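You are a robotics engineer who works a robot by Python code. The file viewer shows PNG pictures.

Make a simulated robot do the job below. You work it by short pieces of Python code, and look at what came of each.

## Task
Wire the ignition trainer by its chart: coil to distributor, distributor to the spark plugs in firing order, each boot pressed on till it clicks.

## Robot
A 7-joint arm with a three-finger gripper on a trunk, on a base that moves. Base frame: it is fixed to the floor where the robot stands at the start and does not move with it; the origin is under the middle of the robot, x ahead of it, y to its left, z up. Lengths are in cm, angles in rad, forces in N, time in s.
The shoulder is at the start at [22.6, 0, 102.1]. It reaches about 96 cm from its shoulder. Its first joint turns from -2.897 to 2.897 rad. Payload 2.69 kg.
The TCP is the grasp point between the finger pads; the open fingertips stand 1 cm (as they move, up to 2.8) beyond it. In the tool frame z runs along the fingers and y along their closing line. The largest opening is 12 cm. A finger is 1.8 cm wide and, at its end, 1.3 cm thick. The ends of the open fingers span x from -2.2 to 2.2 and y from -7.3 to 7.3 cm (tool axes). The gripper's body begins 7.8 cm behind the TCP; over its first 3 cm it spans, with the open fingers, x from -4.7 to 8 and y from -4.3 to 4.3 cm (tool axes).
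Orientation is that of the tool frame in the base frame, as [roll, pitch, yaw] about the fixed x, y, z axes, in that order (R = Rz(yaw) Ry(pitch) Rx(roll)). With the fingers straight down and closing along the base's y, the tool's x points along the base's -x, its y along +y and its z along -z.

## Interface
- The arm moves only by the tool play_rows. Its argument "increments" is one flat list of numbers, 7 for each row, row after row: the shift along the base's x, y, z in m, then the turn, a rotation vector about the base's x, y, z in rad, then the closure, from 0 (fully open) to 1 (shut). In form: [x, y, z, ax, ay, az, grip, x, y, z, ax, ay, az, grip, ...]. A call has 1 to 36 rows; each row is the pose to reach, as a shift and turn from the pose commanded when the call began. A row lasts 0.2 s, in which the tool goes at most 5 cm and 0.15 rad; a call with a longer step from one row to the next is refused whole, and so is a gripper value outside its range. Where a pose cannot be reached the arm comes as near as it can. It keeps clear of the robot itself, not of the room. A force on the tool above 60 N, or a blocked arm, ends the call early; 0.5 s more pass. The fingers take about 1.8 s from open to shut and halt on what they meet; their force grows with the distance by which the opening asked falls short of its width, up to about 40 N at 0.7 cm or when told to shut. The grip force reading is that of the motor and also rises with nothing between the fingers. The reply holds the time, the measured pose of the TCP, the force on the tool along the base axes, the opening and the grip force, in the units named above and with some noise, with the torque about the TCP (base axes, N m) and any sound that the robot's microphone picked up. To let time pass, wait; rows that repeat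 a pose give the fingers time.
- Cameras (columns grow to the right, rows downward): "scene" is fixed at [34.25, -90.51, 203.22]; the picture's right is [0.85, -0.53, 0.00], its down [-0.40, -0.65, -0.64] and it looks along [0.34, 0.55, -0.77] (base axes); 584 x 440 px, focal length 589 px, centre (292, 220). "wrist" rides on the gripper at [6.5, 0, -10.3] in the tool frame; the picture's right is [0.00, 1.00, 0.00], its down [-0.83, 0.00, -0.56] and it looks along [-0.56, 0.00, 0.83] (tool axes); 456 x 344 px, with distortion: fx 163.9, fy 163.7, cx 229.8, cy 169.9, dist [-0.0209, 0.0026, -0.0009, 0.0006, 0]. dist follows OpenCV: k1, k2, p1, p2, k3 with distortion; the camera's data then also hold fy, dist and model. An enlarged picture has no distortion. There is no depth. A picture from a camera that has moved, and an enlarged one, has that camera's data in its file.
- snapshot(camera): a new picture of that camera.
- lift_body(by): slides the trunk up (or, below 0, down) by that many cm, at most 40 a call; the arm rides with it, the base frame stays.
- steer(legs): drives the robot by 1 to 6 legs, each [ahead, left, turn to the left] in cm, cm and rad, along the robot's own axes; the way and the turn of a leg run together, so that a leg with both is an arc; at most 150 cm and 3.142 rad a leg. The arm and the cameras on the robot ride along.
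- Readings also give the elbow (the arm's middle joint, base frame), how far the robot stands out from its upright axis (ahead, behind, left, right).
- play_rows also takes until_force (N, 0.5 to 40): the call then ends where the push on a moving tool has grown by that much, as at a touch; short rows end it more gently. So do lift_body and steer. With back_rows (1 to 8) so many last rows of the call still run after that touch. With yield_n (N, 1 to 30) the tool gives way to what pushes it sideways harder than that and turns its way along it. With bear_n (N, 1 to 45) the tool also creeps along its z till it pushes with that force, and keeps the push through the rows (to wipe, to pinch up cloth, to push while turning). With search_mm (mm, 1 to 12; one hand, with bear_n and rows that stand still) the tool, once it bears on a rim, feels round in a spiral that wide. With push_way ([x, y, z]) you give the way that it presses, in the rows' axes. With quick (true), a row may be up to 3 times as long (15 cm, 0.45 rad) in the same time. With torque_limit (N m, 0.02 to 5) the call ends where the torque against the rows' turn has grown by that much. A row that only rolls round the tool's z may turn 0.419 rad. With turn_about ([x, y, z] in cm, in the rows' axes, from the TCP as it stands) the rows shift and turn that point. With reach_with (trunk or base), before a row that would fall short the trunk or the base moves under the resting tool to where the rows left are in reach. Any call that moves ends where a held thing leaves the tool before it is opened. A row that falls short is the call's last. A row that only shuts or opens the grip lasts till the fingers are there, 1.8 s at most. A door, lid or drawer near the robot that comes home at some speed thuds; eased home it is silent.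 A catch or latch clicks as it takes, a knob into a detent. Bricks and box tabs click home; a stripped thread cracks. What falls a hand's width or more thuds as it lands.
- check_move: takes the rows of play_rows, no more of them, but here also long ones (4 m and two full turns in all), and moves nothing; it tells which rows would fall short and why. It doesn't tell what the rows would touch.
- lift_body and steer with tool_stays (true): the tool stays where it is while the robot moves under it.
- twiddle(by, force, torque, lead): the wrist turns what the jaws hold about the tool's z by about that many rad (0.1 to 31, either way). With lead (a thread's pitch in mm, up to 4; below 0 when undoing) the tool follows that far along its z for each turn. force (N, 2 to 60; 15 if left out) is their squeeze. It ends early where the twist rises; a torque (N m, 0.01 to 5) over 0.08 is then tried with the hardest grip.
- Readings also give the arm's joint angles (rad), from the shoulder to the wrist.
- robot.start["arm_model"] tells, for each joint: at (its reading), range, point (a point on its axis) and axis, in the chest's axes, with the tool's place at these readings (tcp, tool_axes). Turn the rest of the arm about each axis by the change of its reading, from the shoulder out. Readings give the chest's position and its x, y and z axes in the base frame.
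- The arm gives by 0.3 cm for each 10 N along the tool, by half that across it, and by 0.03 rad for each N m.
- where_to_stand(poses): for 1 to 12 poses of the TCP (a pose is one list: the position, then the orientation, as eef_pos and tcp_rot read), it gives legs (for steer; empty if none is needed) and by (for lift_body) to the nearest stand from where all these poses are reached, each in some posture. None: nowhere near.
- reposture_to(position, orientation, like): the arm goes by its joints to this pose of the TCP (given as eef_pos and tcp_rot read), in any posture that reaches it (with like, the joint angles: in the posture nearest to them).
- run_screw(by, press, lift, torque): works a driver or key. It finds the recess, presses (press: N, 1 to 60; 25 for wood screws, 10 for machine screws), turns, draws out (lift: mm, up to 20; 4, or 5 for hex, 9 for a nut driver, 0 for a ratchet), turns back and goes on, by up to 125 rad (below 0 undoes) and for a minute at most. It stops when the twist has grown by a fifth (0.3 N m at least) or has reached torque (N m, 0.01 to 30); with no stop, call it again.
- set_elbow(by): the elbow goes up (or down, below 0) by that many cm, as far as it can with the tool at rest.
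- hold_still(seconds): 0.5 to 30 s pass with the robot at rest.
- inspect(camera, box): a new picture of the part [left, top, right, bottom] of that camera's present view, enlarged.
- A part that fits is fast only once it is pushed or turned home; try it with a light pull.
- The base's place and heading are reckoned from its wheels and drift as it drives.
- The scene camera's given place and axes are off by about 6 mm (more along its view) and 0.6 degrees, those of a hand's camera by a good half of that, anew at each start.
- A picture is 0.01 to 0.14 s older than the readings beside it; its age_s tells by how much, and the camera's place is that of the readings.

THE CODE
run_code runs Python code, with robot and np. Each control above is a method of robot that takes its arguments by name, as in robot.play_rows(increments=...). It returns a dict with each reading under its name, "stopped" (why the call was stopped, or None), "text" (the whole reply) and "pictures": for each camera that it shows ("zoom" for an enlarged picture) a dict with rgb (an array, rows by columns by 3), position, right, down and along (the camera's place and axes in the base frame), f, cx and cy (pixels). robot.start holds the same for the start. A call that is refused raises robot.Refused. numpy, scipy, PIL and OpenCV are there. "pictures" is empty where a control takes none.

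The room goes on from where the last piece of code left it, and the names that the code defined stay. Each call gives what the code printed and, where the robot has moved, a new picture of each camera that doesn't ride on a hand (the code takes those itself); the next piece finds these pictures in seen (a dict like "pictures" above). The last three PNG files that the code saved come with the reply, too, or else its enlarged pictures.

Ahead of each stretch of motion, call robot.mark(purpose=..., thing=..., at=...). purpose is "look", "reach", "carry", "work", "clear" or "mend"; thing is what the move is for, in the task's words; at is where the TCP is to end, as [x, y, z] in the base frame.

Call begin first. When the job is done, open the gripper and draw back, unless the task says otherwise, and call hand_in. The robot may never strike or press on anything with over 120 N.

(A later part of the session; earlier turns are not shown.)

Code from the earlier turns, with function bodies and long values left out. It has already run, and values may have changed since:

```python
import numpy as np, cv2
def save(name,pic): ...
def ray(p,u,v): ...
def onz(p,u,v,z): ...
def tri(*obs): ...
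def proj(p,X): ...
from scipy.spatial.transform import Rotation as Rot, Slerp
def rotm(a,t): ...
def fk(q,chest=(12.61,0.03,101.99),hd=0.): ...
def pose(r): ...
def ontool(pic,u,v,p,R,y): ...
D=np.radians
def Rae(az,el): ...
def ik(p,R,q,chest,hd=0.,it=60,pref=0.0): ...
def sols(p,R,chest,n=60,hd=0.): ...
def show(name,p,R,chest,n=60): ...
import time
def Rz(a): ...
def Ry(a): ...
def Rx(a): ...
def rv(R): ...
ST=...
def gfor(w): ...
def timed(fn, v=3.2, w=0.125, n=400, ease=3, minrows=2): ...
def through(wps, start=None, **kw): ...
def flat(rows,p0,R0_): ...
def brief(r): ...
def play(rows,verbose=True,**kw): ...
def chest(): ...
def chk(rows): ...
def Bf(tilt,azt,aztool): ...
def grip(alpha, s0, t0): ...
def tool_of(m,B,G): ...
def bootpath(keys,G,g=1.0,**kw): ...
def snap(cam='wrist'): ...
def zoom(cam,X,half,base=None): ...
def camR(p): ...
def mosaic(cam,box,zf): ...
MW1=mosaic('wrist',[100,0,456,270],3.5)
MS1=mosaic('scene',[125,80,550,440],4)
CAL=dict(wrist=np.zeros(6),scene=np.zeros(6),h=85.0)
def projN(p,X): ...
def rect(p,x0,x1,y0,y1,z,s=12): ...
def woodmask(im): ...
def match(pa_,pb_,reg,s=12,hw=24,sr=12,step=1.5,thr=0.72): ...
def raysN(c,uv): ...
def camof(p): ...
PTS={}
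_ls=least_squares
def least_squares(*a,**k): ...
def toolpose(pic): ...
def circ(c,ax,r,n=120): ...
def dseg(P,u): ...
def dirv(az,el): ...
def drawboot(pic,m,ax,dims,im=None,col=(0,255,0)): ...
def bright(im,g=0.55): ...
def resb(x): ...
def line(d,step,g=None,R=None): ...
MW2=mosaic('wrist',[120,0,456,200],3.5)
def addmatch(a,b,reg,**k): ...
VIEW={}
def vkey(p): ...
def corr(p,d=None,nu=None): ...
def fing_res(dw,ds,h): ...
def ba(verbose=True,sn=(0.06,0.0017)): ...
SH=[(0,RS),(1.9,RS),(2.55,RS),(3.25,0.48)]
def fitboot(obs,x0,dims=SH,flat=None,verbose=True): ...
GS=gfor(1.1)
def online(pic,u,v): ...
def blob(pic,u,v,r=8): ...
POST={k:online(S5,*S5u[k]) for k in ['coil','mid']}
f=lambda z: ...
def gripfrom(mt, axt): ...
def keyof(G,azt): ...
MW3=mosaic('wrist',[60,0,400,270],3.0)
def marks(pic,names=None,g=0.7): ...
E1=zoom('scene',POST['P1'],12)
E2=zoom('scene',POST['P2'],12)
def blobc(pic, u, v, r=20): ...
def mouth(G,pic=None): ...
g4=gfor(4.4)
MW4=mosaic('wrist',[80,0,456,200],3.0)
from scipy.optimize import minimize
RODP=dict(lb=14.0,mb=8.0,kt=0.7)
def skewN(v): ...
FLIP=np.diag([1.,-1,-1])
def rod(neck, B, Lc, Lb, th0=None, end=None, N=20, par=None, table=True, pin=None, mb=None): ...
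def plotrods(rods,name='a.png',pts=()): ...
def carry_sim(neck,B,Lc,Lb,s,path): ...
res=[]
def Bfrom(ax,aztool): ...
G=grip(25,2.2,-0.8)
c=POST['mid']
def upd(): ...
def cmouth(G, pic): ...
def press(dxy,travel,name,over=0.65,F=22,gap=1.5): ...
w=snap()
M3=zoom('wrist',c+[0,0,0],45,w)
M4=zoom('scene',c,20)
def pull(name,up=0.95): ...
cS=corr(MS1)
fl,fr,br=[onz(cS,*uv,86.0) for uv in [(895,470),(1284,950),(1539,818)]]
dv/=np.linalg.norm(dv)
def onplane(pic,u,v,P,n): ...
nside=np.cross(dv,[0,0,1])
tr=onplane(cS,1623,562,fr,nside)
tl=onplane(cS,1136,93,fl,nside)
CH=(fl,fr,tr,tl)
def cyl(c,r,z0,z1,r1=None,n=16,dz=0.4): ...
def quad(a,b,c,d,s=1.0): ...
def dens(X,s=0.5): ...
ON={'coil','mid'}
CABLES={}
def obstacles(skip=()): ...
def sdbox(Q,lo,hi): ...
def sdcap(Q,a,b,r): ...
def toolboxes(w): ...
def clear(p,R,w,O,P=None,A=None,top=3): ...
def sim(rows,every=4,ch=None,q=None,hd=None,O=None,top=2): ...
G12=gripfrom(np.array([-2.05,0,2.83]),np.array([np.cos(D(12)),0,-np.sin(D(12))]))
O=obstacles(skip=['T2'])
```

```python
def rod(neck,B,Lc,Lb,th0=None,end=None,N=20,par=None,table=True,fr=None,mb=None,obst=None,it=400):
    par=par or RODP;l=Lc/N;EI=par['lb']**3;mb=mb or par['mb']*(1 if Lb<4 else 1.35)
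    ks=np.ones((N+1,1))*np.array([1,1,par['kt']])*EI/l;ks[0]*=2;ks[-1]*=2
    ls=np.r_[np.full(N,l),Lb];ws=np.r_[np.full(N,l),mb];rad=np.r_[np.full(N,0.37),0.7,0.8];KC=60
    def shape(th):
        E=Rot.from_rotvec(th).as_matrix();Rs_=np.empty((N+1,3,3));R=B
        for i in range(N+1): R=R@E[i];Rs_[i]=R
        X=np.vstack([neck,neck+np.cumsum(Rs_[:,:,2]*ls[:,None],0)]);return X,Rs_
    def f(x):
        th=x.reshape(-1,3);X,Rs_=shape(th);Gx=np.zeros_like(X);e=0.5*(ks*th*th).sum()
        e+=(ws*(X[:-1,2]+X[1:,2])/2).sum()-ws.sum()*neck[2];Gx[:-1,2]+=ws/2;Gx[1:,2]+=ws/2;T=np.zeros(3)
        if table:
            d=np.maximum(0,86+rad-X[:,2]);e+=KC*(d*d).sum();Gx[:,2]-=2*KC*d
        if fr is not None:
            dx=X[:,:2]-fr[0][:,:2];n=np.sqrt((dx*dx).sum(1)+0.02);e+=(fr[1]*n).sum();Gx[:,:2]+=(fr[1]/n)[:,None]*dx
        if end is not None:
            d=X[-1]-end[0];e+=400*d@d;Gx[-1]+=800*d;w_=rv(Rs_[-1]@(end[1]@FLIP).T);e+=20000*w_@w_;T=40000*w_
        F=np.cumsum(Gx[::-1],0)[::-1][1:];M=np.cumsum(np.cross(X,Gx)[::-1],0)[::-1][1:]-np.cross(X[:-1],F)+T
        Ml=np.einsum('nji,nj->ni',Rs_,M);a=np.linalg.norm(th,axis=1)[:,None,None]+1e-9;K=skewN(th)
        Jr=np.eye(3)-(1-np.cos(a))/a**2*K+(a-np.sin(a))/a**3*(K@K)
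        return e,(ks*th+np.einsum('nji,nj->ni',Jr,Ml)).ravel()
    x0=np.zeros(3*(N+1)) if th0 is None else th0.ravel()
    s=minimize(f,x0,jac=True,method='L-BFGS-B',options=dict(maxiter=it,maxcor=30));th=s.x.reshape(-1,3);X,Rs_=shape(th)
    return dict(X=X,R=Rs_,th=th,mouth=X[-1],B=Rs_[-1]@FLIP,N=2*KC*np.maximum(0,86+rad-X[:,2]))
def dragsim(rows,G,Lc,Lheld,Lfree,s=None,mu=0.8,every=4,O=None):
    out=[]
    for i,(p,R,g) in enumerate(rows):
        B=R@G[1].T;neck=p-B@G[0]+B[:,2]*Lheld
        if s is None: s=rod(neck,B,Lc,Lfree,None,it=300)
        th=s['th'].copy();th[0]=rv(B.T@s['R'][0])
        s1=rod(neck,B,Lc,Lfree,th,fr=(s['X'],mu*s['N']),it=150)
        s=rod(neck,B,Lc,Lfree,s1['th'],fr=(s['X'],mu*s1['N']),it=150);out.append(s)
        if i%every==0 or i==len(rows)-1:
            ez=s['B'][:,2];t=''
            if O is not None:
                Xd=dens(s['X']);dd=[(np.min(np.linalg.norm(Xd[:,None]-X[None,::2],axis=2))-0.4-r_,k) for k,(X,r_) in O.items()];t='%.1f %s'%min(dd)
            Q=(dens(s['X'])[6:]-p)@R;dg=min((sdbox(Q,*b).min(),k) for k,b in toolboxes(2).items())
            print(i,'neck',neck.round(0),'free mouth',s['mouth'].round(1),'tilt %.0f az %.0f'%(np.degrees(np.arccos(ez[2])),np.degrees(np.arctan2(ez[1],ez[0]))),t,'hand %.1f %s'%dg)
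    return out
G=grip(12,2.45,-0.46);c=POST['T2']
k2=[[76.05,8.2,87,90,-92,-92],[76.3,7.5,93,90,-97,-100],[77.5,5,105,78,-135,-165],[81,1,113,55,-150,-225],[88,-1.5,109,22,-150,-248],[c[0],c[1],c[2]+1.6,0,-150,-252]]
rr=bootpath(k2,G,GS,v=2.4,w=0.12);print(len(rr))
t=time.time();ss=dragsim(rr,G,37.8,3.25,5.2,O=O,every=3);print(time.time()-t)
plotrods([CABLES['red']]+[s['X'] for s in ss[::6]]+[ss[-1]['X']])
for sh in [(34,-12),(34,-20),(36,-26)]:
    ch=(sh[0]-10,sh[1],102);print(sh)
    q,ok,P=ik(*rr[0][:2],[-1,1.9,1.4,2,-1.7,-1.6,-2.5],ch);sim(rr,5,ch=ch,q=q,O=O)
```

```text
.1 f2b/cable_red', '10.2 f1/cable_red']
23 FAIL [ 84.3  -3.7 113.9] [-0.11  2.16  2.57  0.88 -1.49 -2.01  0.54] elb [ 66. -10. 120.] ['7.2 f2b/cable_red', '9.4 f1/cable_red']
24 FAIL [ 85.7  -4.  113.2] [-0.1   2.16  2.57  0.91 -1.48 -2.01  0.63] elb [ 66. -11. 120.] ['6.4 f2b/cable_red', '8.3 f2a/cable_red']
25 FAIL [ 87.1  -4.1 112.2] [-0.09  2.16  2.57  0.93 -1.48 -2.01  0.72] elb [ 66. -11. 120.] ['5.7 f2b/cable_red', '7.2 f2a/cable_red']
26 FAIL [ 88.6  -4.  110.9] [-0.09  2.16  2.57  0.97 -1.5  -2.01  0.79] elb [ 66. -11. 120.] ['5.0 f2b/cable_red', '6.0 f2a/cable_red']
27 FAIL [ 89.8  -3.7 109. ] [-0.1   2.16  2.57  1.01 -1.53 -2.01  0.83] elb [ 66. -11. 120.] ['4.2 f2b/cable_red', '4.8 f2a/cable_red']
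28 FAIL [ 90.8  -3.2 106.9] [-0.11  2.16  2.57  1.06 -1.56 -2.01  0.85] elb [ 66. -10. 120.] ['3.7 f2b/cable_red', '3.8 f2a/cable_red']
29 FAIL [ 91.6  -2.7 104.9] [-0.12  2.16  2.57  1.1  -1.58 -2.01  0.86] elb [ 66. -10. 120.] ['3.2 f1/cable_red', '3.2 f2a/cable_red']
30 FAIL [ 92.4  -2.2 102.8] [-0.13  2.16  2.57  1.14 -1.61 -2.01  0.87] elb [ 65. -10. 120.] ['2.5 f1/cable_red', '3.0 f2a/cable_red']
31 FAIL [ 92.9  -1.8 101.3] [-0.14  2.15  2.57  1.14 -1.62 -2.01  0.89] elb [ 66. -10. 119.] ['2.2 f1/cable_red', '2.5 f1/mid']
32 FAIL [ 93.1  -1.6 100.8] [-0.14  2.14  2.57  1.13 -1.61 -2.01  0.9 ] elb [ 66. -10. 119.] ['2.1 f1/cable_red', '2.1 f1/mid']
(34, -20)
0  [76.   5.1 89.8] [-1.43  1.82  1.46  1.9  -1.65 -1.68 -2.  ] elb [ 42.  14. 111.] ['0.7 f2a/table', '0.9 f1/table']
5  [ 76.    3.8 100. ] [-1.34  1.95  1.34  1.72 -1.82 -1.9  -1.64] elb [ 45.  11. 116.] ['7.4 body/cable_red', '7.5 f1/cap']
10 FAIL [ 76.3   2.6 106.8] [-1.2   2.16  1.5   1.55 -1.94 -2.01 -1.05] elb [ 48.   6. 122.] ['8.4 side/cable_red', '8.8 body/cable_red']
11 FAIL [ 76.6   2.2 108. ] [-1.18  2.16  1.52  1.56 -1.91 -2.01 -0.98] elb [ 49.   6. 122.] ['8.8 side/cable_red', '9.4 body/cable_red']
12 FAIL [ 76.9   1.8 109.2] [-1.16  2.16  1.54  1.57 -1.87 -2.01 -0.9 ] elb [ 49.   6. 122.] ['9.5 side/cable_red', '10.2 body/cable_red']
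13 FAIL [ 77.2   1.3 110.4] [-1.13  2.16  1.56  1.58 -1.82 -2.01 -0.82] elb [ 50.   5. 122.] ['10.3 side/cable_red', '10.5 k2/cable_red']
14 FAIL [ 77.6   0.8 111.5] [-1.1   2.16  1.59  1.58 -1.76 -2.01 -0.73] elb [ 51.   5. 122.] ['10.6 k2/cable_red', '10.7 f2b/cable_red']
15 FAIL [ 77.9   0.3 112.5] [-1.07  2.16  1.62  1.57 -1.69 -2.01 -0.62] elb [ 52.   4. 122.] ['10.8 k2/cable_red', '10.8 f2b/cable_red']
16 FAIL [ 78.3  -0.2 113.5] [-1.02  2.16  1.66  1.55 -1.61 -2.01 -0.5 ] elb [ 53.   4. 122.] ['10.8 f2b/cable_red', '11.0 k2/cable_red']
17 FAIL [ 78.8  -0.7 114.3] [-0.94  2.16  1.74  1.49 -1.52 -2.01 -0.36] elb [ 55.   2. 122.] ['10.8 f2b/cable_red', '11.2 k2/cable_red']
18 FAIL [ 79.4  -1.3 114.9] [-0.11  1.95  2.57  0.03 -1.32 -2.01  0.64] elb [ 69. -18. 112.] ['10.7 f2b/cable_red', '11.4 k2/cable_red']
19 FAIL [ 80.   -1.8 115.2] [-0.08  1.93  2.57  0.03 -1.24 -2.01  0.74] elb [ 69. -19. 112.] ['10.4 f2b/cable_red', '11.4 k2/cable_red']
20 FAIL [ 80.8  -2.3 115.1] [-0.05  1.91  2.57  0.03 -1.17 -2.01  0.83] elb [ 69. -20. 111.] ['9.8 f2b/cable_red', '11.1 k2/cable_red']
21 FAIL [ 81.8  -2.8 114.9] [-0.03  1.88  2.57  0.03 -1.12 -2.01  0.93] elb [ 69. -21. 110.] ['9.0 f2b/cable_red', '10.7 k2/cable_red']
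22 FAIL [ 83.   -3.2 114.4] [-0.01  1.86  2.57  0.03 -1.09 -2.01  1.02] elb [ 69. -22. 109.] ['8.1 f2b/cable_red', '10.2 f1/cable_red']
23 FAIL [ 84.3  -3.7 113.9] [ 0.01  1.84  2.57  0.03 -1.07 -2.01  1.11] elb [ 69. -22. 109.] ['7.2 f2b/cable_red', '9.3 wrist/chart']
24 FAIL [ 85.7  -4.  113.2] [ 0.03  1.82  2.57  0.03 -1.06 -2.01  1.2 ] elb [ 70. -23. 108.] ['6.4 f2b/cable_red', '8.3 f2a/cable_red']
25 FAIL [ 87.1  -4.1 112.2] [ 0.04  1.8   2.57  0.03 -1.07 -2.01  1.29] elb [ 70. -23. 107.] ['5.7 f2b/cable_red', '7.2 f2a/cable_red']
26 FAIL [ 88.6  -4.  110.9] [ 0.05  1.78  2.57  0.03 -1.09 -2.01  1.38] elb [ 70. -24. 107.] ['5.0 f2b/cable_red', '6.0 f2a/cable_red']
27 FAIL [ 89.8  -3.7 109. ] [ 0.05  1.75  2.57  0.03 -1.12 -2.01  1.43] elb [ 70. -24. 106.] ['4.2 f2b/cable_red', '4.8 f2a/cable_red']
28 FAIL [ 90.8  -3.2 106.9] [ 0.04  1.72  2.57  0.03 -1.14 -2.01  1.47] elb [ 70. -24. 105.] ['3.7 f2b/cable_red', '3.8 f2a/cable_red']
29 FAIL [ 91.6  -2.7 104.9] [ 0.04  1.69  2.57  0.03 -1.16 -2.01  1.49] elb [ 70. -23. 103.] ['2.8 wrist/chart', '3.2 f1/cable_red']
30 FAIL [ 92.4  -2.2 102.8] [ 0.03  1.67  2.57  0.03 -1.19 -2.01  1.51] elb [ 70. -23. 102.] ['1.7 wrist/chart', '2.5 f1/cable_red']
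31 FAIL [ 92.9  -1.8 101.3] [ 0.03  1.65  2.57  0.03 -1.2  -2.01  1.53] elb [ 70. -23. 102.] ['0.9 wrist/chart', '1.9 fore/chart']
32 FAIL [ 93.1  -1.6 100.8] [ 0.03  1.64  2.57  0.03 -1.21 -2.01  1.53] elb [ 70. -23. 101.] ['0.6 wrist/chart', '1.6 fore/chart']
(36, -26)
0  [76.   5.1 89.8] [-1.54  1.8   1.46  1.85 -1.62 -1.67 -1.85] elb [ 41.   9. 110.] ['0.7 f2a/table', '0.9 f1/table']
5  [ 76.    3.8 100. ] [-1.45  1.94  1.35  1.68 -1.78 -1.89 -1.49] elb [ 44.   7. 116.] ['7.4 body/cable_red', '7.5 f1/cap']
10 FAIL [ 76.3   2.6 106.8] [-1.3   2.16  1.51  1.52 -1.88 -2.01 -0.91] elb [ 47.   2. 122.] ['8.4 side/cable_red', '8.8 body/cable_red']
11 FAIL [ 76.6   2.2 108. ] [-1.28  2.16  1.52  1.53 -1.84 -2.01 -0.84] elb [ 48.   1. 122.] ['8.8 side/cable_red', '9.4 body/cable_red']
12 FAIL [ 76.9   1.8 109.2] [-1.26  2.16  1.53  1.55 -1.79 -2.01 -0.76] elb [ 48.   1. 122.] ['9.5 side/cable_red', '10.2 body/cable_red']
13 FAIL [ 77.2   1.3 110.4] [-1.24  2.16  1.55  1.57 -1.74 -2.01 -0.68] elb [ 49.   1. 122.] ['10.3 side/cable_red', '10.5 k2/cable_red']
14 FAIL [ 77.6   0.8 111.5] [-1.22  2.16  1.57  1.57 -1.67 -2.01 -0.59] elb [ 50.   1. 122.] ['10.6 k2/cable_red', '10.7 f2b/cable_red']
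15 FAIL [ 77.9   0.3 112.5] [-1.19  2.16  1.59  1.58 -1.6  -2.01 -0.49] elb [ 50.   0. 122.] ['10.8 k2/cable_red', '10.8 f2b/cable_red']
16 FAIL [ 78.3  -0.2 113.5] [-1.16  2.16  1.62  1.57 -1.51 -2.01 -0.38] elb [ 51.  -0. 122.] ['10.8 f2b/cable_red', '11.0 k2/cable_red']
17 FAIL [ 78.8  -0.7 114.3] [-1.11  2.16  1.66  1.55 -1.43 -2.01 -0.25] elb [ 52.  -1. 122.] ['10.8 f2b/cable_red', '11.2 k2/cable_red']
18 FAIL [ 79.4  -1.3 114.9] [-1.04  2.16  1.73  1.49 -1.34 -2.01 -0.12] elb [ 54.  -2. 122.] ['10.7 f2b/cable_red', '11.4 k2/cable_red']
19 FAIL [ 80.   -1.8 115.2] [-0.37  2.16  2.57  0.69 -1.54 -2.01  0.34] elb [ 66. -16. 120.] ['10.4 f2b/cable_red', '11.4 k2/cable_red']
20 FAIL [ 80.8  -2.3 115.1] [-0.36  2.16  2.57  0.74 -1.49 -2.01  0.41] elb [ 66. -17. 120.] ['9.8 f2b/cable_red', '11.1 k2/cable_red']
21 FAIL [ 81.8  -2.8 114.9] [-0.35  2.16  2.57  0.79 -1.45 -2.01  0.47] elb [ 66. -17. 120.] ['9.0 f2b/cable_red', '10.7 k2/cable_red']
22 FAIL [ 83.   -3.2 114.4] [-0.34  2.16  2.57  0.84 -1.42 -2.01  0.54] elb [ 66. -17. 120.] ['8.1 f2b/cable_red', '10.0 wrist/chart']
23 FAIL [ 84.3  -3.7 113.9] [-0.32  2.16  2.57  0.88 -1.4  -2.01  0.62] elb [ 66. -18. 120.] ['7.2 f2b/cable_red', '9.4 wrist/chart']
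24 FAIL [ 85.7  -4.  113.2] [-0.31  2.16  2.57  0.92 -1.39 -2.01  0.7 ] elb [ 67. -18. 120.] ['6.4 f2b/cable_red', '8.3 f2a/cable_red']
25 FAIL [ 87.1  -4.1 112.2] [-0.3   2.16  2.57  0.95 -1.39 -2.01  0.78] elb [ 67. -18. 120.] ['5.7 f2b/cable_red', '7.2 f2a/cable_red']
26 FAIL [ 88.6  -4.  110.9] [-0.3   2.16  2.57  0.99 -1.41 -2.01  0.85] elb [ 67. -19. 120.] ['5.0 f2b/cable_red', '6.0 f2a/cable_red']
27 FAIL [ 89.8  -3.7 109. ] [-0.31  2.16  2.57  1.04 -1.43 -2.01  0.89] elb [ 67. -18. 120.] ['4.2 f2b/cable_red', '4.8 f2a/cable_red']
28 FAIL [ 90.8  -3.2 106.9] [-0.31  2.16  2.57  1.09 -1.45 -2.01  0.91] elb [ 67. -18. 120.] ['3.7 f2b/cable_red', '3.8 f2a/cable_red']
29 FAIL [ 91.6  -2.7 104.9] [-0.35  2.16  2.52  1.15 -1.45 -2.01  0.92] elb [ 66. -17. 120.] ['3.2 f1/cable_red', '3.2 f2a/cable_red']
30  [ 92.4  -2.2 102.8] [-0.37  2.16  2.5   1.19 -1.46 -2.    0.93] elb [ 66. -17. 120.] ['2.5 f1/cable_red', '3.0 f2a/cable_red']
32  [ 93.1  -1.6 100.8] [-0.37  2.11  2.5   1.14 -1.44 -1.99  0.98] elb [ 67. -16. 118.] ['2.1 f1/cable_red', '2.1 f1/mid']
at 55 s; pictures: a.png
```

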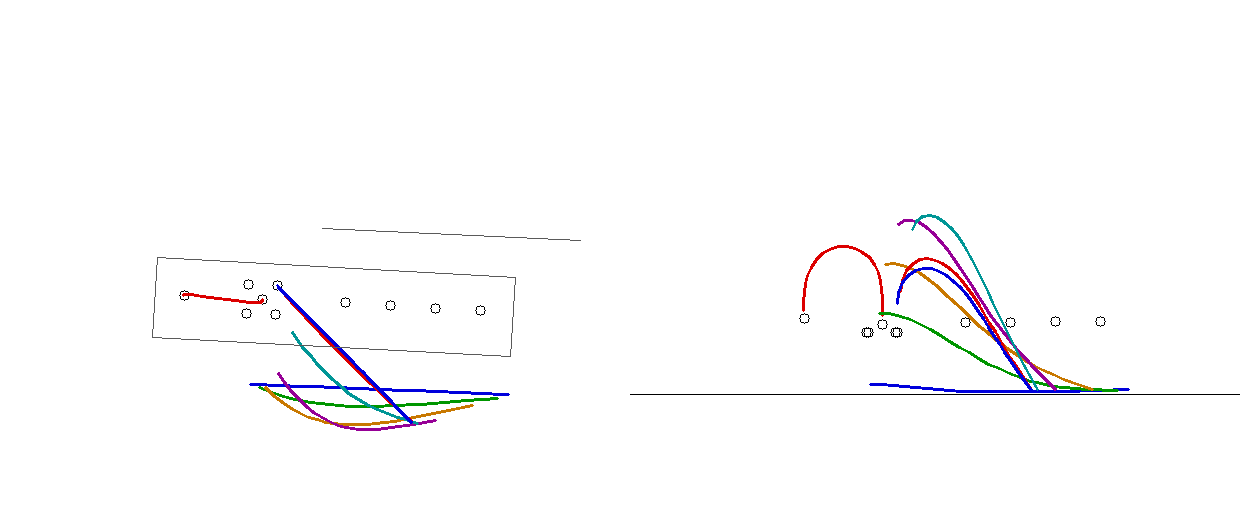

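```python
def simq(rows,ch=None,q=None,hd=None,O=None):
    c_,h=chest();c_=ch if ch is not None else c_;h=hd if hd is not None else h
    q=np.array(ST['last']['joint angles']) if q is None else q;Qs=[];bad=[];cl=[];E=[]
    for i,(p,R,g) in enumerate(rows):
        q,ok,P=ik(p,R,q,c_,h,pref=0.005,it=40);Qs.append(q);E.append(P[3])
        if not ok: bad.append(i)
        if O is not None and (i%2==0 or i==len(rows)-1):
            _,_,P,A=fk(q,c_,h);cl+=[(float(s.split()[0]),s.split()[1],i) for s in clear(p,R,max(2,12*(1-g)),O,P,A,4)]
    Qs=np.array(Qs);print(' n',len(rows),'fail',bad,'\n  first',Qs[0],'\n  last ',Qs[-1],'elbow',E[-1].round(0),'\n  min  ',Qs.min(0),'\n  max  ',Qs.max(0),'max step %.2f'%(np.abs(np.diff(Qs,axis=0)).max() if len(Qs)>1 else 0))
    if cl:
        seen_=set();o=[]
        for x in sorted(cl):
            if x[1] not in seen_: seen_.add(x[1]);o.append('%.1f %s@%d'%x)
        print('  clear',o[:7])
    return q
def rollpath(Ra_,Rb_,sgn):
    za,zb=Ra_[:,2],Rb_[:,2];n=np.cross(za,zb);ang=np.arctan2(np.linalg.norm(n),za@zb);n=n/max(np.linalg.norm(n),1e-9)
    Tw=(rotm(n,ang)@Ra_).T@Rb_;ro=np.arctan2(Tw[1,0],Tw[0,0])
    if sgn and np.sign(ro)!=sgn: ro+=sgn*2*np.pi
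    return (lambda a,b:rotm(n,ang*a)@Ra_@rotm([0,0,1],ro*b)),ang,ro
pT2s,RT2s=tool_of([76.05,8.2,87],Bf(90,-92,-92),G);pT2,RT2=tool_of(POST['T2']+[0,0,1.6],Rz(108),G)
F_,ang,ro=rollpath(RT2s,RT2,1);print(np.degrees([ang,ro]))
def t2carry(p0,R0_):
    F_,_,_=rollpath(R0_,RT2,1)
    return through([(p0+[0.3,-0.3,6],F_(0.03,0.03),GS),([79,2,107],F_(0.35,0.35),GS),([84,1,118],F_(0.7,0.7),GS),([91,-1.5,113],F_(0.95,0.94),GS),(pT2,RT2,GS)],start=(p0,R0_,GS),v=2.4,w=0.14)
rr=t2carry(pT2s,RT2s)
ss=dragsim(rr,G,37.8,3.25,5.2,O=O,every=4)
plotrods([CABLES['red']]+[s['X'] for s in ss[::6]]+[ss[-1]['X']])
for sh in [(38,-36),(40,-42),(42,-46)]:
    ch=(sh[0]-10,sh[1],102);print(sh)
    q,ok,P=ik(*rr[0][:2],[-1.6,1.9,1.4,1.6,-1.7,-1.6,-1.8],ch);simq(rr,ch=ch,q=q,O=O)
```

```text
[ 66.77 163.09]
0 neck [76.  5. 88.] free mouth [ 74.3 -38.   86.7] tilt 92 az 88 4.9 board hand 1.8 f2a
4 neck [76.  4. 96.] free mouth [ 74.4 -36.9  86.7] tilt 91 az 90 4.9 board hand 1.9 f2a
8 neck [ 77.   3. 102.] free mouth [ 74.2 -34.8  86.6] tilt 87 az 97 5.3 board hand 2.0 f2a
12 neck [ 79.   3. 109.] free mouth [ 72.8 -29.5  86.7] tilt 71 az 99 6.9 board hand 2.2 f2a
16 neck [ 81.   3. 116.] free mouth [ 68.6 -18.4  86.7] tilt 44 az 94 10.1 cable_red hand 2.3 f2a
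20 neck [ 85.   2. 117.] free mouth [64.7  2.1 86.7] tilt 13 az 0 8.7 cable_red hand 2.3 f2a
24 neck [ 91.   1. 112.] free mouth [68.2  1.9 86.7] tilt 17 az -6 5.1 cable_red hand 2.4 f2a
28 neck [ 92.   0. 103.] free mouth [68.   1.9 86.6] tilt 14 az -12 2.8 cable_red hand 2.1 f2a
30 neck [ 92.   0. 101.] free mouth [67.8  1.9 86.6] tilt 15 az -29 2.5 cable_red hand 2.1 f2a
(38, -36)
 n 31 fail [14, 15, 16, 17, 18, 19, 20, 21, 22, 23, 24, 25] 
  first [-1.63  1.82  1.52  1.67 -1.62 -1.6  -1.59] 
  last  [-0.67  2.02  2.21  1.19 -1.12 -2.01  1.07] elbow [ 66. -18. 116.] 
  min   [-1.63  1.82  1.45  1.11 -1.67 -2.01 -1.59] 
  max   [-0.67  2.16  2.21  1.67 -1.08 -1.6   1.13] max step 0.16
  clear ['0.7 f2a/table@0', '1.0 f1/table@0', '1.2 f2b/table@0', '2.1 f1/cable_red@28', '2.1 f1/mid@30', '2.3 body/P1@30', '2.9 f2b/mid@30']
(40, -42)
 n 31 fail [17, 18, 19, 20, 21, 22] 
  first [-1.66  1.8   1.53  1.55 -1.59 -1.59 -1.42] 
  last  [-0.83  1.95  2.06  1.22 -0.93 -2.    1.15] elbow [ 65. -19. 114.] 
  min   [-1.66  1.8   1.46  1.21 -1.63 -2.01 -1.42] 
  max   [-0.83  2.16  2.06  1.55 -0.93 -1.59  1.2 ] max step 0.15
  clear ['0.7 f2a/table@0', '1.0 f1/table@0', '1.2 f2b/table@0', '2.1 f1/cable_red@28', '2.1 f1/mid@30', '2.3 body/P1@30', '2.9 f2b/mid@30']
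(42, -46)
 n 31 fail [] 
  first [-1.69  1.79  1.53  1.46 -1.58 -1.58 -1.31] 
  last  [-0.93  1.94  2.01  1.25 -0.86 -1.97  1.18] elbow [ 65. -21. 114.] 
  min   [-1.69  1.79  1.47  1.23 -1.62 -1.97 -1.31] 
  max   [-0.93  2.16  2.01  1.46 -0.86 -1.58  1.23] max step 0.15
  clear ['0.7 f2a/table@0', '1.0 f1/table@0', '1.2 f2b/table@0', '2.1 f1/cable_red@28', '2.1 f1/mid@30', '2.3 body/P1@30', '2.9 f2b/mid@30']
at 55 s; pictures: a.png
```

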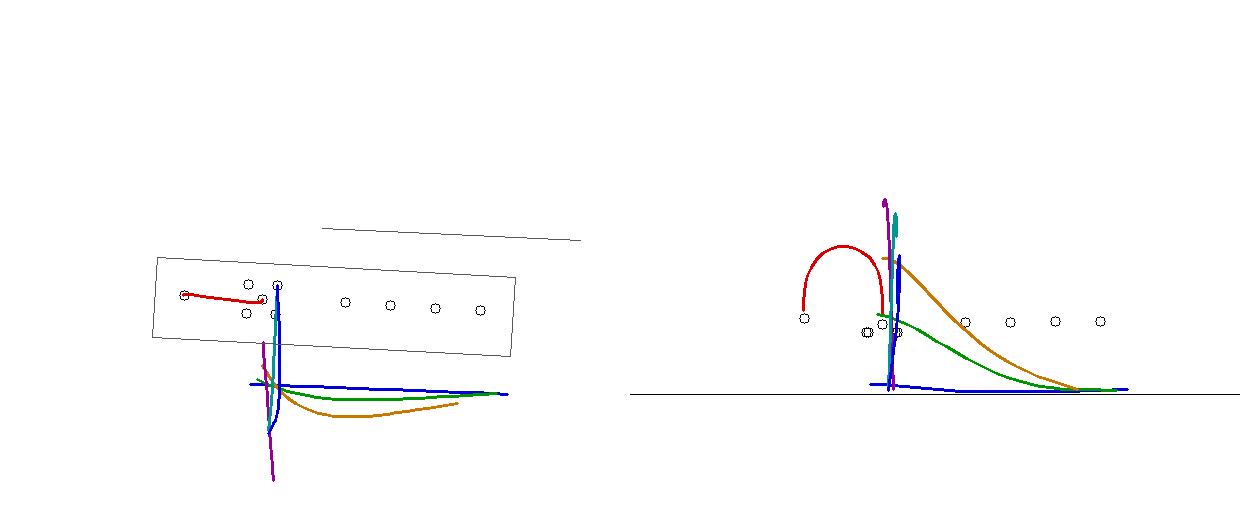

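```python
def t2carry(p0,R0_,pT2=pT2,RT2=RT2):
    F_,_,_=rollpath(R0_,RT2,1)
    return through([(p0+[0.5,-0.5,6],F_(0.03,0.03),GS),([83,-2,106],F_(0.33,0.28),GS),([91,-4,113.5],F_(0.7,0.66),GS),([94,-3,110],F_(0.95,0.94),GS),(pT2,RT2,GS)],start=(p0,R0_,GS),v=2.4,w=0.14)
rr=t2carry(pT2s,RT2s)
ss=dragsim(rr,G,37.8,3.25,5.2,O=O,every=4)
plotrods([CABLES['red']]+[s['X'] for s in ss[::6]]+[ss[-1]['X']])
for sh in [(39,-50),(41,-52)]:
    ch=(sh[0]-10,sh[1],102);print(sh)
    q,ok,P=ik(*rr[0][:2],[-1.6,1.9,1.4,1.6,-1.7,-1.6,-1.8],ch);simq(rr,ch=ch,q=q,O=O)
p0=ST['p']+[0,0,-0.33];Rc=ST['R']
F_,ang,ro=rollpath(Rc,RT2s,-1);print(np.degrees([ang,ro]))
tr_=through([(p0-Rc[:,2]*4.5+[0,0,0.3],Rc,g4),([77,0,103],F_(0.35,0.15),g4),([74,1,100.5],F_(0.75,0.55),g4),(pT2s+[0,-1.3,6.5],RT2s,g4)],start=(p0,Rc,g4),v=2.6,w=0.145)
simq(tr_,O=obstacles())
```

```text
0 neck [76.  5. 88.] free mouth [ 74.3 -38.   86.7] tilt 92 az 88 4.9 board hand 1.8 f2a
4 neck [77.  4. 96.] free mouth [ 74.4 -37.5  86.7] tilt 92 az 89 4.9 board hand 1.8 f2a
8 neck [ 81.  -1. 102.] free mouth [ 74.5 -37.6  86.7] tilt 90 az 92 4.8 board hand 1.9 f2a
12 neck [ 85.  -2. 108.] free mouth [ 74.3 -34.8  86.7] tilt 73 az 88 5.0 board hand 2.1 f2a
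16 neck [ 89.  -2. 112.] free mouth [ 73.9 -28.5  86.7] tilt 55 az 84 5.8 board hand 2.2 f2a
20 neck [ 91.  -2. 113.] free mouth [ 73.  -20.9  86.7] tilt 39 az 76 7.0 board hand 2.3 f2a
24 neck [ 93.  -1. 110.] free mouth [ 73.  -17.3  86.7] tilt 29 az 54 6.0 cable_red hand 2.3 f2a
28 neck [ 92.   0. 102.] free mouth [ 72.8 -17.4  86.6] tilt 22 az 48 2.8 cable_red hand 2.1 f2a
29 neck [ 92.   0. 101.] free mouth [ 72.7 -17.5  86.6] tilt 22 az 42 2.7 cable_red hand 2.0 f2a
(39, -50)
 n 30 fail [] 
  first [-1.56  1.78  1.56  1.21 -1.57 -1.57 -1.19] 
  last  [-0.8   1.94  2.2   0.99 -0.96 -1.78  1.25] elbow [ 65. -27. 113.] 
  min   [-1.56  1.78  1.53  0.81 -1.59 -1.83 -1.19] 
  max   [-0.76  2.14  2.2   1.22 -0.96 -1.57  1.28] max step 0.14
  clear ['0.7 f2a/table@0', '1.0 f1/table@0', '1.2 f2b/table@0', '2.1 f1/cable_red@29', '2.1 f1/mid@29', '2.3 body/P1@29', '2.9 f2b/mid@29']
(41, -52)
 n 30 fail [] 
  first [-1.59  1.77  1.56  1.18 -1.56 -1.57 -1.13] 
  last  [-0.87  1.96  2.19  1.05 -0.95 -1.77  1.23] elbow [ 65. -28. 114.] 
  min   [-1.59  1.77  1.53  0.89 -1.58 -1.81 -1.13] 
  max   [-0.84  2.15  2.19  1.23 -0.95 -1.57  1.27] max step 0.14
  clear ['0.7 f2a/table@0', '1.0 f1/table@0', '1.2 f2b/table@0', '2.1 f1/cable_red@29', '2.1 f1/mid@29', '2.3 body/P1@29', '2.9 f2b/mid@29']
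[  61.05 -241.07]
 n 36 fail [] 
  first [-0.87  1.65  1.43  1.96 -0.58 -1.5   1.71] 
  last  [-0.78  1.72  1.28  1.58 -1.57 -2.   -2.33] elbow [ 50.  22. 108.] 
  min   [-0.89  1.6   1.09  1.58 -1.57 -2.   -2.33] 
  max   [-0.78  1.74  1.43  2.1  -0.58 -1.5   1.71] max step 0.15
  clear ['1.0 f2b/T1@0', '1.2 f1/mid@0', '1.2 f2b/mid@0', '1.3 f2b/cap@0', '2.8 f2a/cable_red@2', '3.3 f1/cable_red@2', '5.7 f1/cap@34']
at 55 s; pictures: a.png
```

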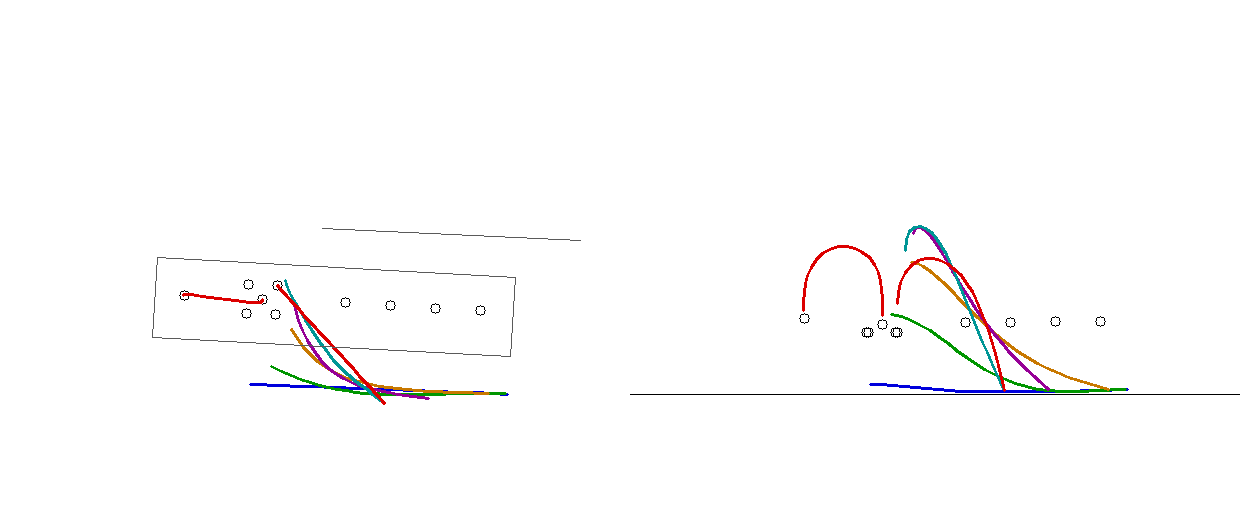

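```python
robot.mark(purpose='clear',thing='red boot on the middle tower',at=[round(float(v),1) for v in p0-Rc[:,2]*4.5])
r=play([(p0,Rc,GS),(p0,Rc,gfor(3.8))],verbose=False)
robot.mark(purpose='reach',thing='lead for plug 2, short boot',at=[round(float(v),1) for v in pT2s])
r=play(tr_)
w=snap();save('a.png',w);z=zoom('scene',[90,8,102],50);save('b.png',z)
```

```text
clock: 63.9
eef_pos: [75.87, 3.88, 95.69]
tcp_rot: [-3.138, 0.208, -1.608]
ft_force: [-0.7, -0.5, -0.3]
moment: [-0.05, 0.02, 0.0]
width: 4.34
finger_force: 0.1
joint angles: [-0.813, 1.866, 1.429, 1.583, -1.716, -1.843, -2.314]
elbow: [49.23, 22.61, 113.11]
joints allow a turn about the tool's z of: [5.236, -0.698]
trunk travel left (down, up): [-59.7, 1.6]
robot x, y, heading: [0.06, -0.01, -0.002]
stands out: [80.9, 30.6, 30.6, 30.6]
chest position: [12.46, 0.06, 102.08]
chest axes: [[1.0, 0.0, 0.0], [0.0, 1.0, 0.0], [0.0, 0.0, 1.0]]
off [-0.07 -0.   -0.04] ang 0.005
at 64 s; pictures: scene, a.png, b.png
```

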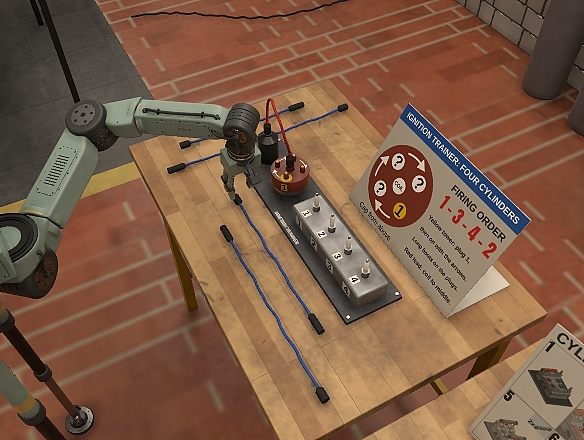

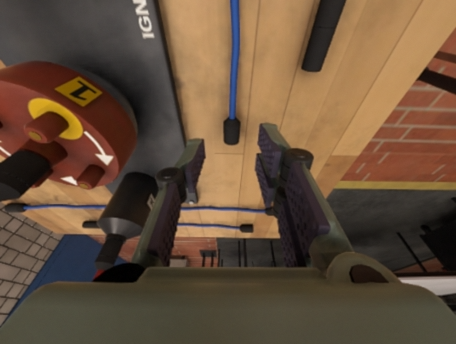

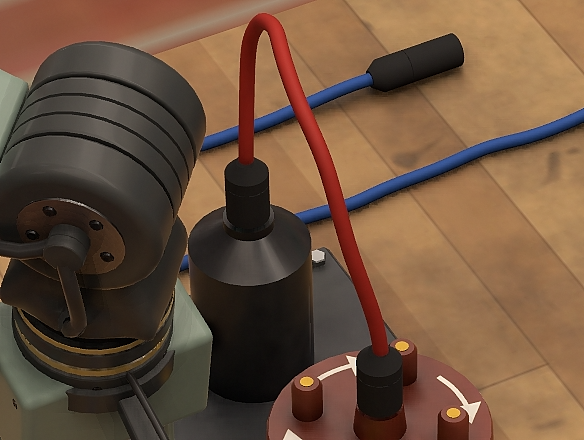

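```python
MW5=mosaic('wrist',[0,0,400,260],3.0);save('a.png',marks(MW5))
addmatch(MW5,MS1,(58,90,-15,42),hw=18,step=1.0,sr=8)
N1=zoom('wrist',[232,132],24);save('b.png',bright(N1['rgb']))
N2=zoom('wrist',[60,160],50);save('c.png',marks(N2))
```

```text
coil [336.55 783.25]
mid [ 39.06 551.25]
T1 [111.37 420.63]
T3 [265.36 570.43]
T4 [ 85.83 567.65]
65 [-0.12  0.01  0.  ] [0.04 0.06 0.  ]
mid [  4.26 262.24]
T1 [110.48  70.38]
T3 [336.67 290.41]
T4 [ 72.95 286.33]
at 64 s; pictures: a.png, b.png, c.png
```

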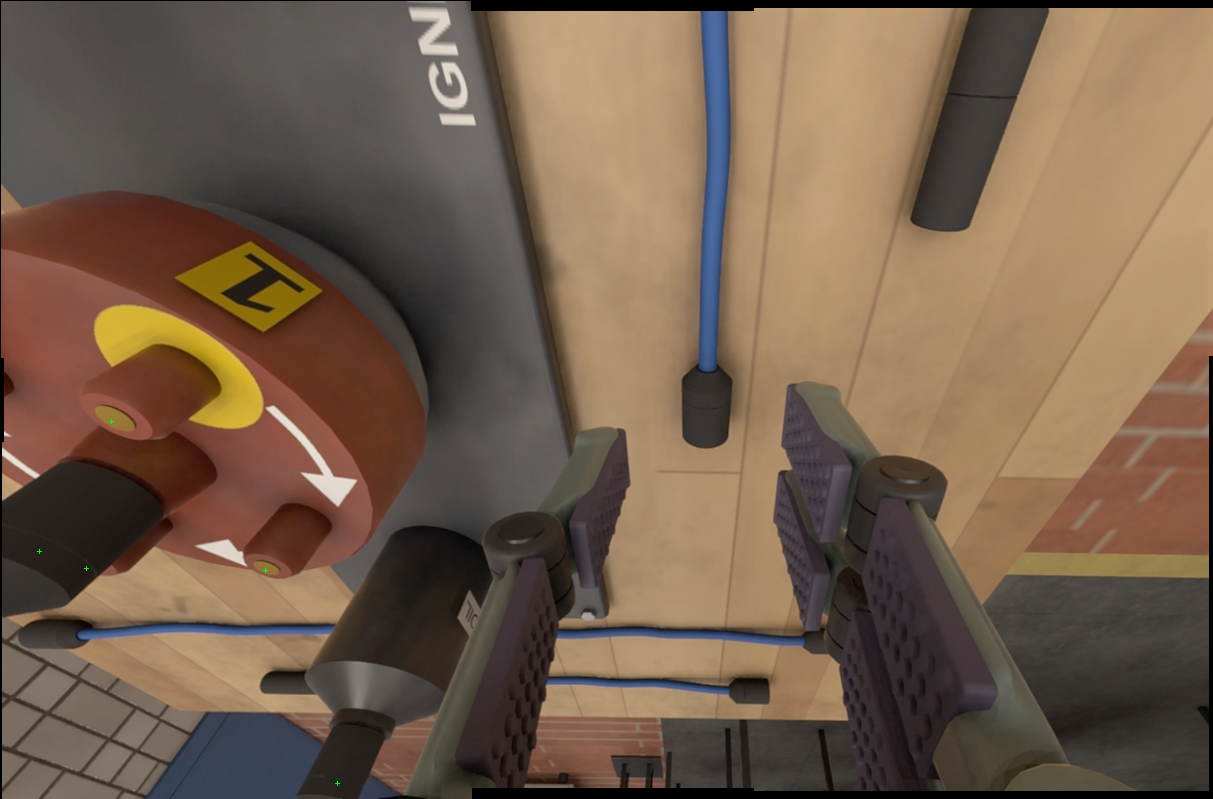

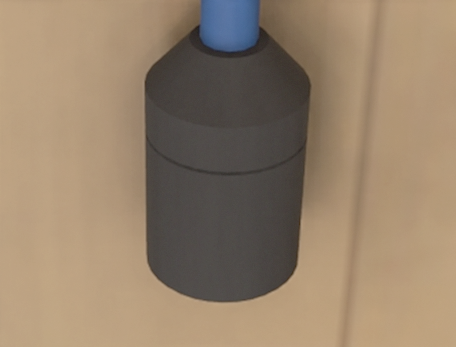

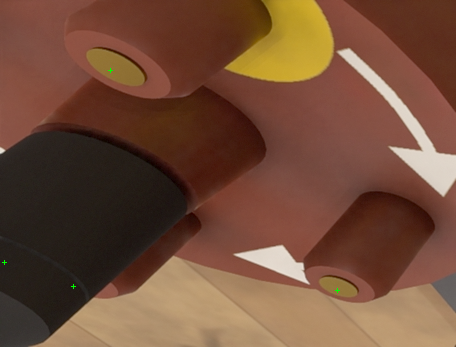

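```python
PTS['T1'].append((N2,116,67));PTS['T3'].append((N2,338.5,286))
out=upd();POST['P1']=onz(corr(E1),356,246,POST['P3'][2]);POST['P2']=onz(corr(E2),352,242,POST['P3'][2])
for k,v in POST.items(): print(k,v)
print(CAL)
xs2=fitboot([(N1,'m',[(147,262),(297,262),(222,302),(175,291),(270,291)]),(N1,'seam',[(146,137),(226,175),(305,142)]),(N1,'sh',[(145,88),(311,88),(227,128)]),(N1,'n',[(228,58),(190,37),(268,37)])],[76,8.2,87,-92,0],flat=87.02)
POST0={k:v.copy() for k,v in POST.items()};XS2=xs2.copy()
robot.mark(purpose='reach',thing='lead for plug 2: stand from which its far tower is in reach',at=[round(float(v),1) for v in ST['p']])
r=robot.steer(legs=[[16.5,-49,0]],tool_stays=True);print(r['text']);ST['last']=r
```

```text
coil [90.84 16.02 98.43]
mid [90.14  3.04 97.49]
P1 [ 89.45 -10.9   98.03]
P2 [ 89.04 -18.4   98.03]
P3 [ 88.63 -25.9   98.03]
P4 [ 88.23 -33.41  98.05]
T1 [87.61  0.76 96.08]
T2 [92.45  0.52 96.07]
T3 [87.88  5.57 96.05]
T4 [92.7   5.32 96.07]
{'wrist': array([-0.04, -0.07,  0.33, -0.  , -0.  , -0.  ]), 'scene': array([-0.1 , -0.27, -0.45,  0.  , -0.01, -0.01]), 'h': np.float64(86.02899001724577)}
boot [ 75.95   8.01  87.02 -93.08   0.35] max res 0.07
clock: 74.8
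eef_pos: [75.63, 4.58, 95.72]
tcp_rot: [-3.138, 0.208, -1.606]
ft_force: [0.5, -0.8, -0.2]
moment: [0.0, -0.04, 0.03]
width: 4.34
finger_force: 0.1
joint angles: [-1.557, 1.784, 1.398, 1.243, -1.524, -1.728, -1.215]
elbow: [42.88, -13.54, 110.03]
trunk travel left (down, up): [-59.5, 1.8]
robot x, y, heading: [16.58, -48.78, 0.009]
stands out: [63.8, 30.6, 55.7, 30.6]
chest position: [29.07, -48.57, 101.82]
chest axes: [[1.0, 0.0032, 0.0001], [-0.0032, 1.0, -0.0001], [-0.0001, 0.0001, 1.0]]
at 75 s; pictures: scene
```

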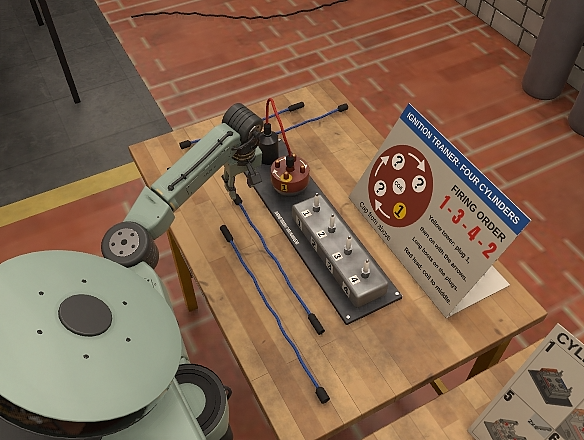

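```python
WT=np.zeros(4) # tx,ty,tz,psi about the pivot
PIV=np.array([85.,0,0])
def w2r(X,wt=None):
    wt=WT if wt is None else wt;return (np.asarray(X,float)-PIV)@rotm([0,0,1],wt[3]).T+PIV+wt[:3]
_corr=corr
def corr(p,d=None,nu=None,wt=None):
    o=_corr(p,d,nu);wt=WT if wt is None else wt
    if camof(p)=='scene' or p.get('world'):
        Rw=rotm([0,0,1],wt[3]);o['position']=w2r(o['position'],wt)
        for k in ['right','down','along']: o[k]=Rw@o[k]
    return o
for m_ in (MW1,MW2,MW3,MW4,MW5): m_['world']=True
REG=dict(m=[],p=[])
def register(verbose=True):
    global WT
    keys=sorted({vkey(a) for a,_,_,_ in REG['m']}|{vkey(p) for p,_,_,_ in REG['p']});SN=np.repeat((0.06,0.0017),3)
    def res(x):
        wt=x[:4];nu={k:x[4+6*i:10+6*i] for i,k in enumerate(keys)};r=[[wt[2]/0.08]]+[v/SN for v in nu.values()];h=CAL['h']+wt[2]
        for a,b,ua,ub in REG['m']:
            oa,da=raysN(corr(a,None,nu[vkey(a)]),ua);ob,db=raysN(corr(b,wt=wt),ub)
            Xa=oa+da*((h-oa[2])/da[:,2])[:,None];Xb=ob+db*((h-ob[2])/db[:,2])[:,None];r.append((Xa-Xb)[:,:2].ravel()/0.05/max(1,np.sqrt(len(ua)/20)))
        for p,k,u,v in REG['p']:
            c_=corr(p,None,nu[vkey(p)]);uv,z=projN(c_,w2r(POST0[k] if isinstance(k,str) else k,wt));r.append((uv-[u,v])*z/c_['f']/0.05)
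        return np.concatenate(r)
    s=_ls(res,np.r_[WT,np.zeros(6*len(keys))],loss='soft_l1',f_scale=1.5,x_scale=np.r_[1,1,1,.02,[1,1,1,.02,.02,.02]*len(keys)])
    WT=s.x[:4].copy();sd=np.sqrt(np.diag(np.linalg.inv(s.jac.T@s.jac)))
    for i,k in enumerate(keys): VIEW[k]=s.x[4+6*i:10+6*i]
    for k in POST0: POST[k]=w2r(POST0[k])
    if verbose: print('WT',WT[:3],'deg %.2f'%np.degrees(WT[3]),'sd',sd[:3],'%.2f'%np.degrees(sd[3]),'rms %.2f'%np.sqrt(np.mean(s.fun**2)))
def regmatch(a,b,reg,**k):
    o,A,B=match(a,b,reg,**k)
    if o: print(len(o),np.mean([x[3] for x in o],0),np.std([x[3] for x in o],0));REG['m'].append((a,b,np.array([x[0] for x in o]),np.array([x[1] for x in o])))
    else: print('no match')
MW6=mosaic('wrist',[0,0,400,260],3.0)
regmatch(MW6,MW5,(58,90,-15,42),hw=18,step=1.0,sr=20,thr=0.8);register()
REG['m'].clear();regmatch(MW6,MW5,(58,90,-15,42),hw=18,step=1.0,sr=8);regmatch(MW6,MS1,(58,90,-15,42),hw=18,step=1.0,sr=8);register()
N3=zoom('wrist',[232,132],24);save('b.png',bright(N3['rgb']))
N4=zoom('wrist',[60,160],50);save('c.png',marks(N4))
```

```text
105 [ 0.5  -0.63  0.  ] [0.05 0.06 0.  ]
WT [-0.43  0.62  0.04] deg 0.20 sd [0.07 0.07 0.06] 0.11 rms 0.30
136 [ 0.   -0.01  0.  ] [0.03 0.06 0.  ]
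72 [ 0.02 -0.04  0.  ] [0.02 0.07 0.  ]
WT [-0.44  0.63  0.04] deg 0.20 sd [0.07 0.07 0.05] 0.10 rms 0.40
mid [ 22.58 256.56]
T1 [130.1   64.62]
T3 [350.45 285.01]
T4 [ 87.62 281.71]
at 75 s; pictures: b.png, c.png
```

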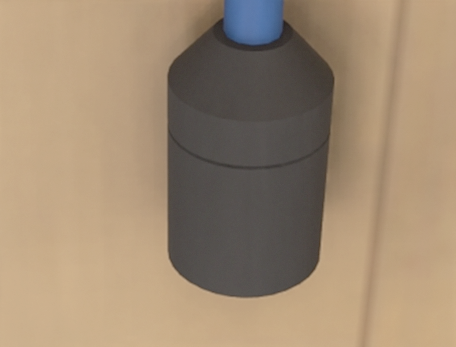

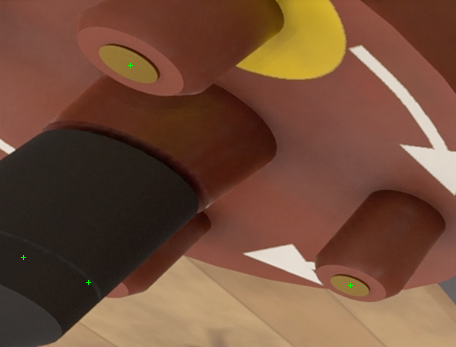

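```python
def resync(pic=None):
    p1,R1=pose(ST['last']);p2,R2=toolpose(pic or snap());ST['p']=(p1+p2)/2;ST['R']=Rot.from_rotvec(rv(R2@R1.T)/2).as_matrix()@R1
resync(N3)
xb=fitboot([(N3,'m',[(168,255),(319,260),(243,297),(196,285),(291,287)]),(N3,'seam',[(168,131),(248,168),(328,135)]),(N3,'sh',[(167,80),(334,82),(250,121)]),(N3,'n',[(253,50),(213,29),(293,29)])],[75.5,8.6,87,-93,0],flat=87.05)
print(w2r(XS2[:3]))
G=grip(12,2.45,-0.44);mb_=np.r_[xb[:2],87.03];pg,Rg=tool_of(mb_,Bf(90,xb[3],xb[3]),G);print(pg)
robot.mark(purpose='reach',thing='lead for plug 2, short boot',at=[round(float(v),1) for v in pg])
g36=gfor(3.6)
rr=through([(pg+[0,0,2.0],Rg,g36),(pg+[0,0,0.5],Rg,g36)],v=2.0)
r=play(rr,verbose=False);r=play(line([0,0,-0.5],0.17),until_force=3);
w=snap();print(cmouth(G,w),mb_)
N5=zoom('wrist',[230,160],44,w);save('a.png',drawboot(N5,xb[:3],dirv(*xb[3:5]),SH,bright(N5['rgb'])))
```

```text
boot [ 75.47   8.61  87.05 -92.78   0.22] max res 0.06
[75.48  8.61 87.06]
[75.33  5.59 89.28]
clock: 77.4
eef_pos: [75.4, 5.44, 89.14]
tcp_rot: [-3.14, 0.207, -1.622]
ft_force: [0.1, 0.8, 0.2]
moment: [0.01, 0.03, 0.03]
width: 3.56
finger_force: 0.1
joint angles: [-1.583, 1.698, 1.454, 1.286, -1.464, -1.646, -1.213]
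elbow: [42.03, -12.79, 106.7]
joints allow a turn about the tool's z of: [4.189, -1.745]
trunk travel left (down, up): [-59.5, 1.8]
robot x, y, heading: [16.58, -48.78, 0.009]
stands out: [63.5, 30.6, 56.7, 30.6]
chest position: [29.08, -48.58, 101.78]
chest axes: [[1.0, 0.0032, 0.0], [-0.0032, 1.0, 0.0], [0.0, 0.0, 1.0]]
off [ 0.07 -0.15 -0.14] ang 0.004
(array([75.57,  8.7 , 87.  ]), array([-0.05, -1.  , -0.  ])) [75.47  8.61 87.03]
at 77 s; pictures: scene, a.png
```

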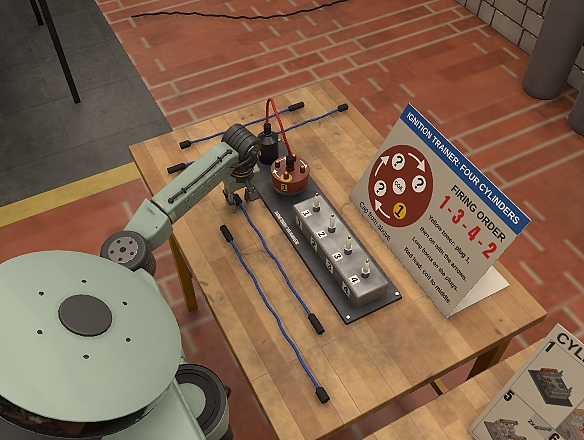

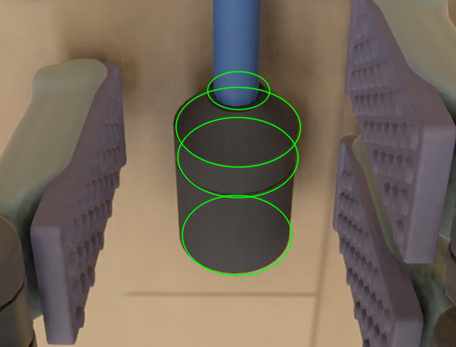

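```python
p1=ST['p']+[0,0,0.04]
r=play([(p1,ST['R'],GS)]*2,verbose=False);print(brief(r))
w=snap();N6=zoom('wrist',[230,160],36,w);m,a=mouth(G,w);save('a.png',drawboot(N6,m,a,SH,bright(N6['rgb'])));save('b.png',bright(N6['rgb']))
O=obstacles(skip=['T2']);pT2,RT2=tool_of(POST['T2']+[0,0,1.6],Rz(108),G)
rr=t2carry(ST['p'],ST['R'],pT2,RT2);simq(rr,O=O);chk(rr)
```

```text
{'stopped': None, 'clock': 78.6, 'eef_pos': [75.39, 5.44, 89.14], 'tcp_rot': [-3.14, 0.207, -1.622], 'ft_force': [0.0, -0.8, -0.1], 'moment': [-0.02, 0.0, -0.01], 'width': 1.88, 'finger_force': 30.3, 'joint angles': [-1.583, 1.698, 1.456, 1.286, -1.464, -1.646, -1.213], 'elbow': [42.03, -12.79, 106.7]}
 n 30 fail [] 
  first [-1.58  1.71  1.45  1.28 -1.47 -1.65 -1.21] 
  last  [-0.81  1.94  2.16  1.04 -0.94 -1.82  1.23] elbow [ 64. -25. 113.] 
  min   [-1.58  1.71  1.42  0.86 -1.5  -1.88 -1.21] 
  max   [-0.76  2.13  2.16  1.28 -0.94 -1.65  1.27] max step 0.14
  clear ['0.8 f2a/table@0', '1.0 f1/table@0', '1.3 f1/cable_red@29', '1.3 f2b/table@0', '2.1 f1/mid@29', '2.3 body/P1@29', '2.5 f2a/cable_red@29']
every row is in reach
at 79 s; pictures: scene, a.png, b.png
```

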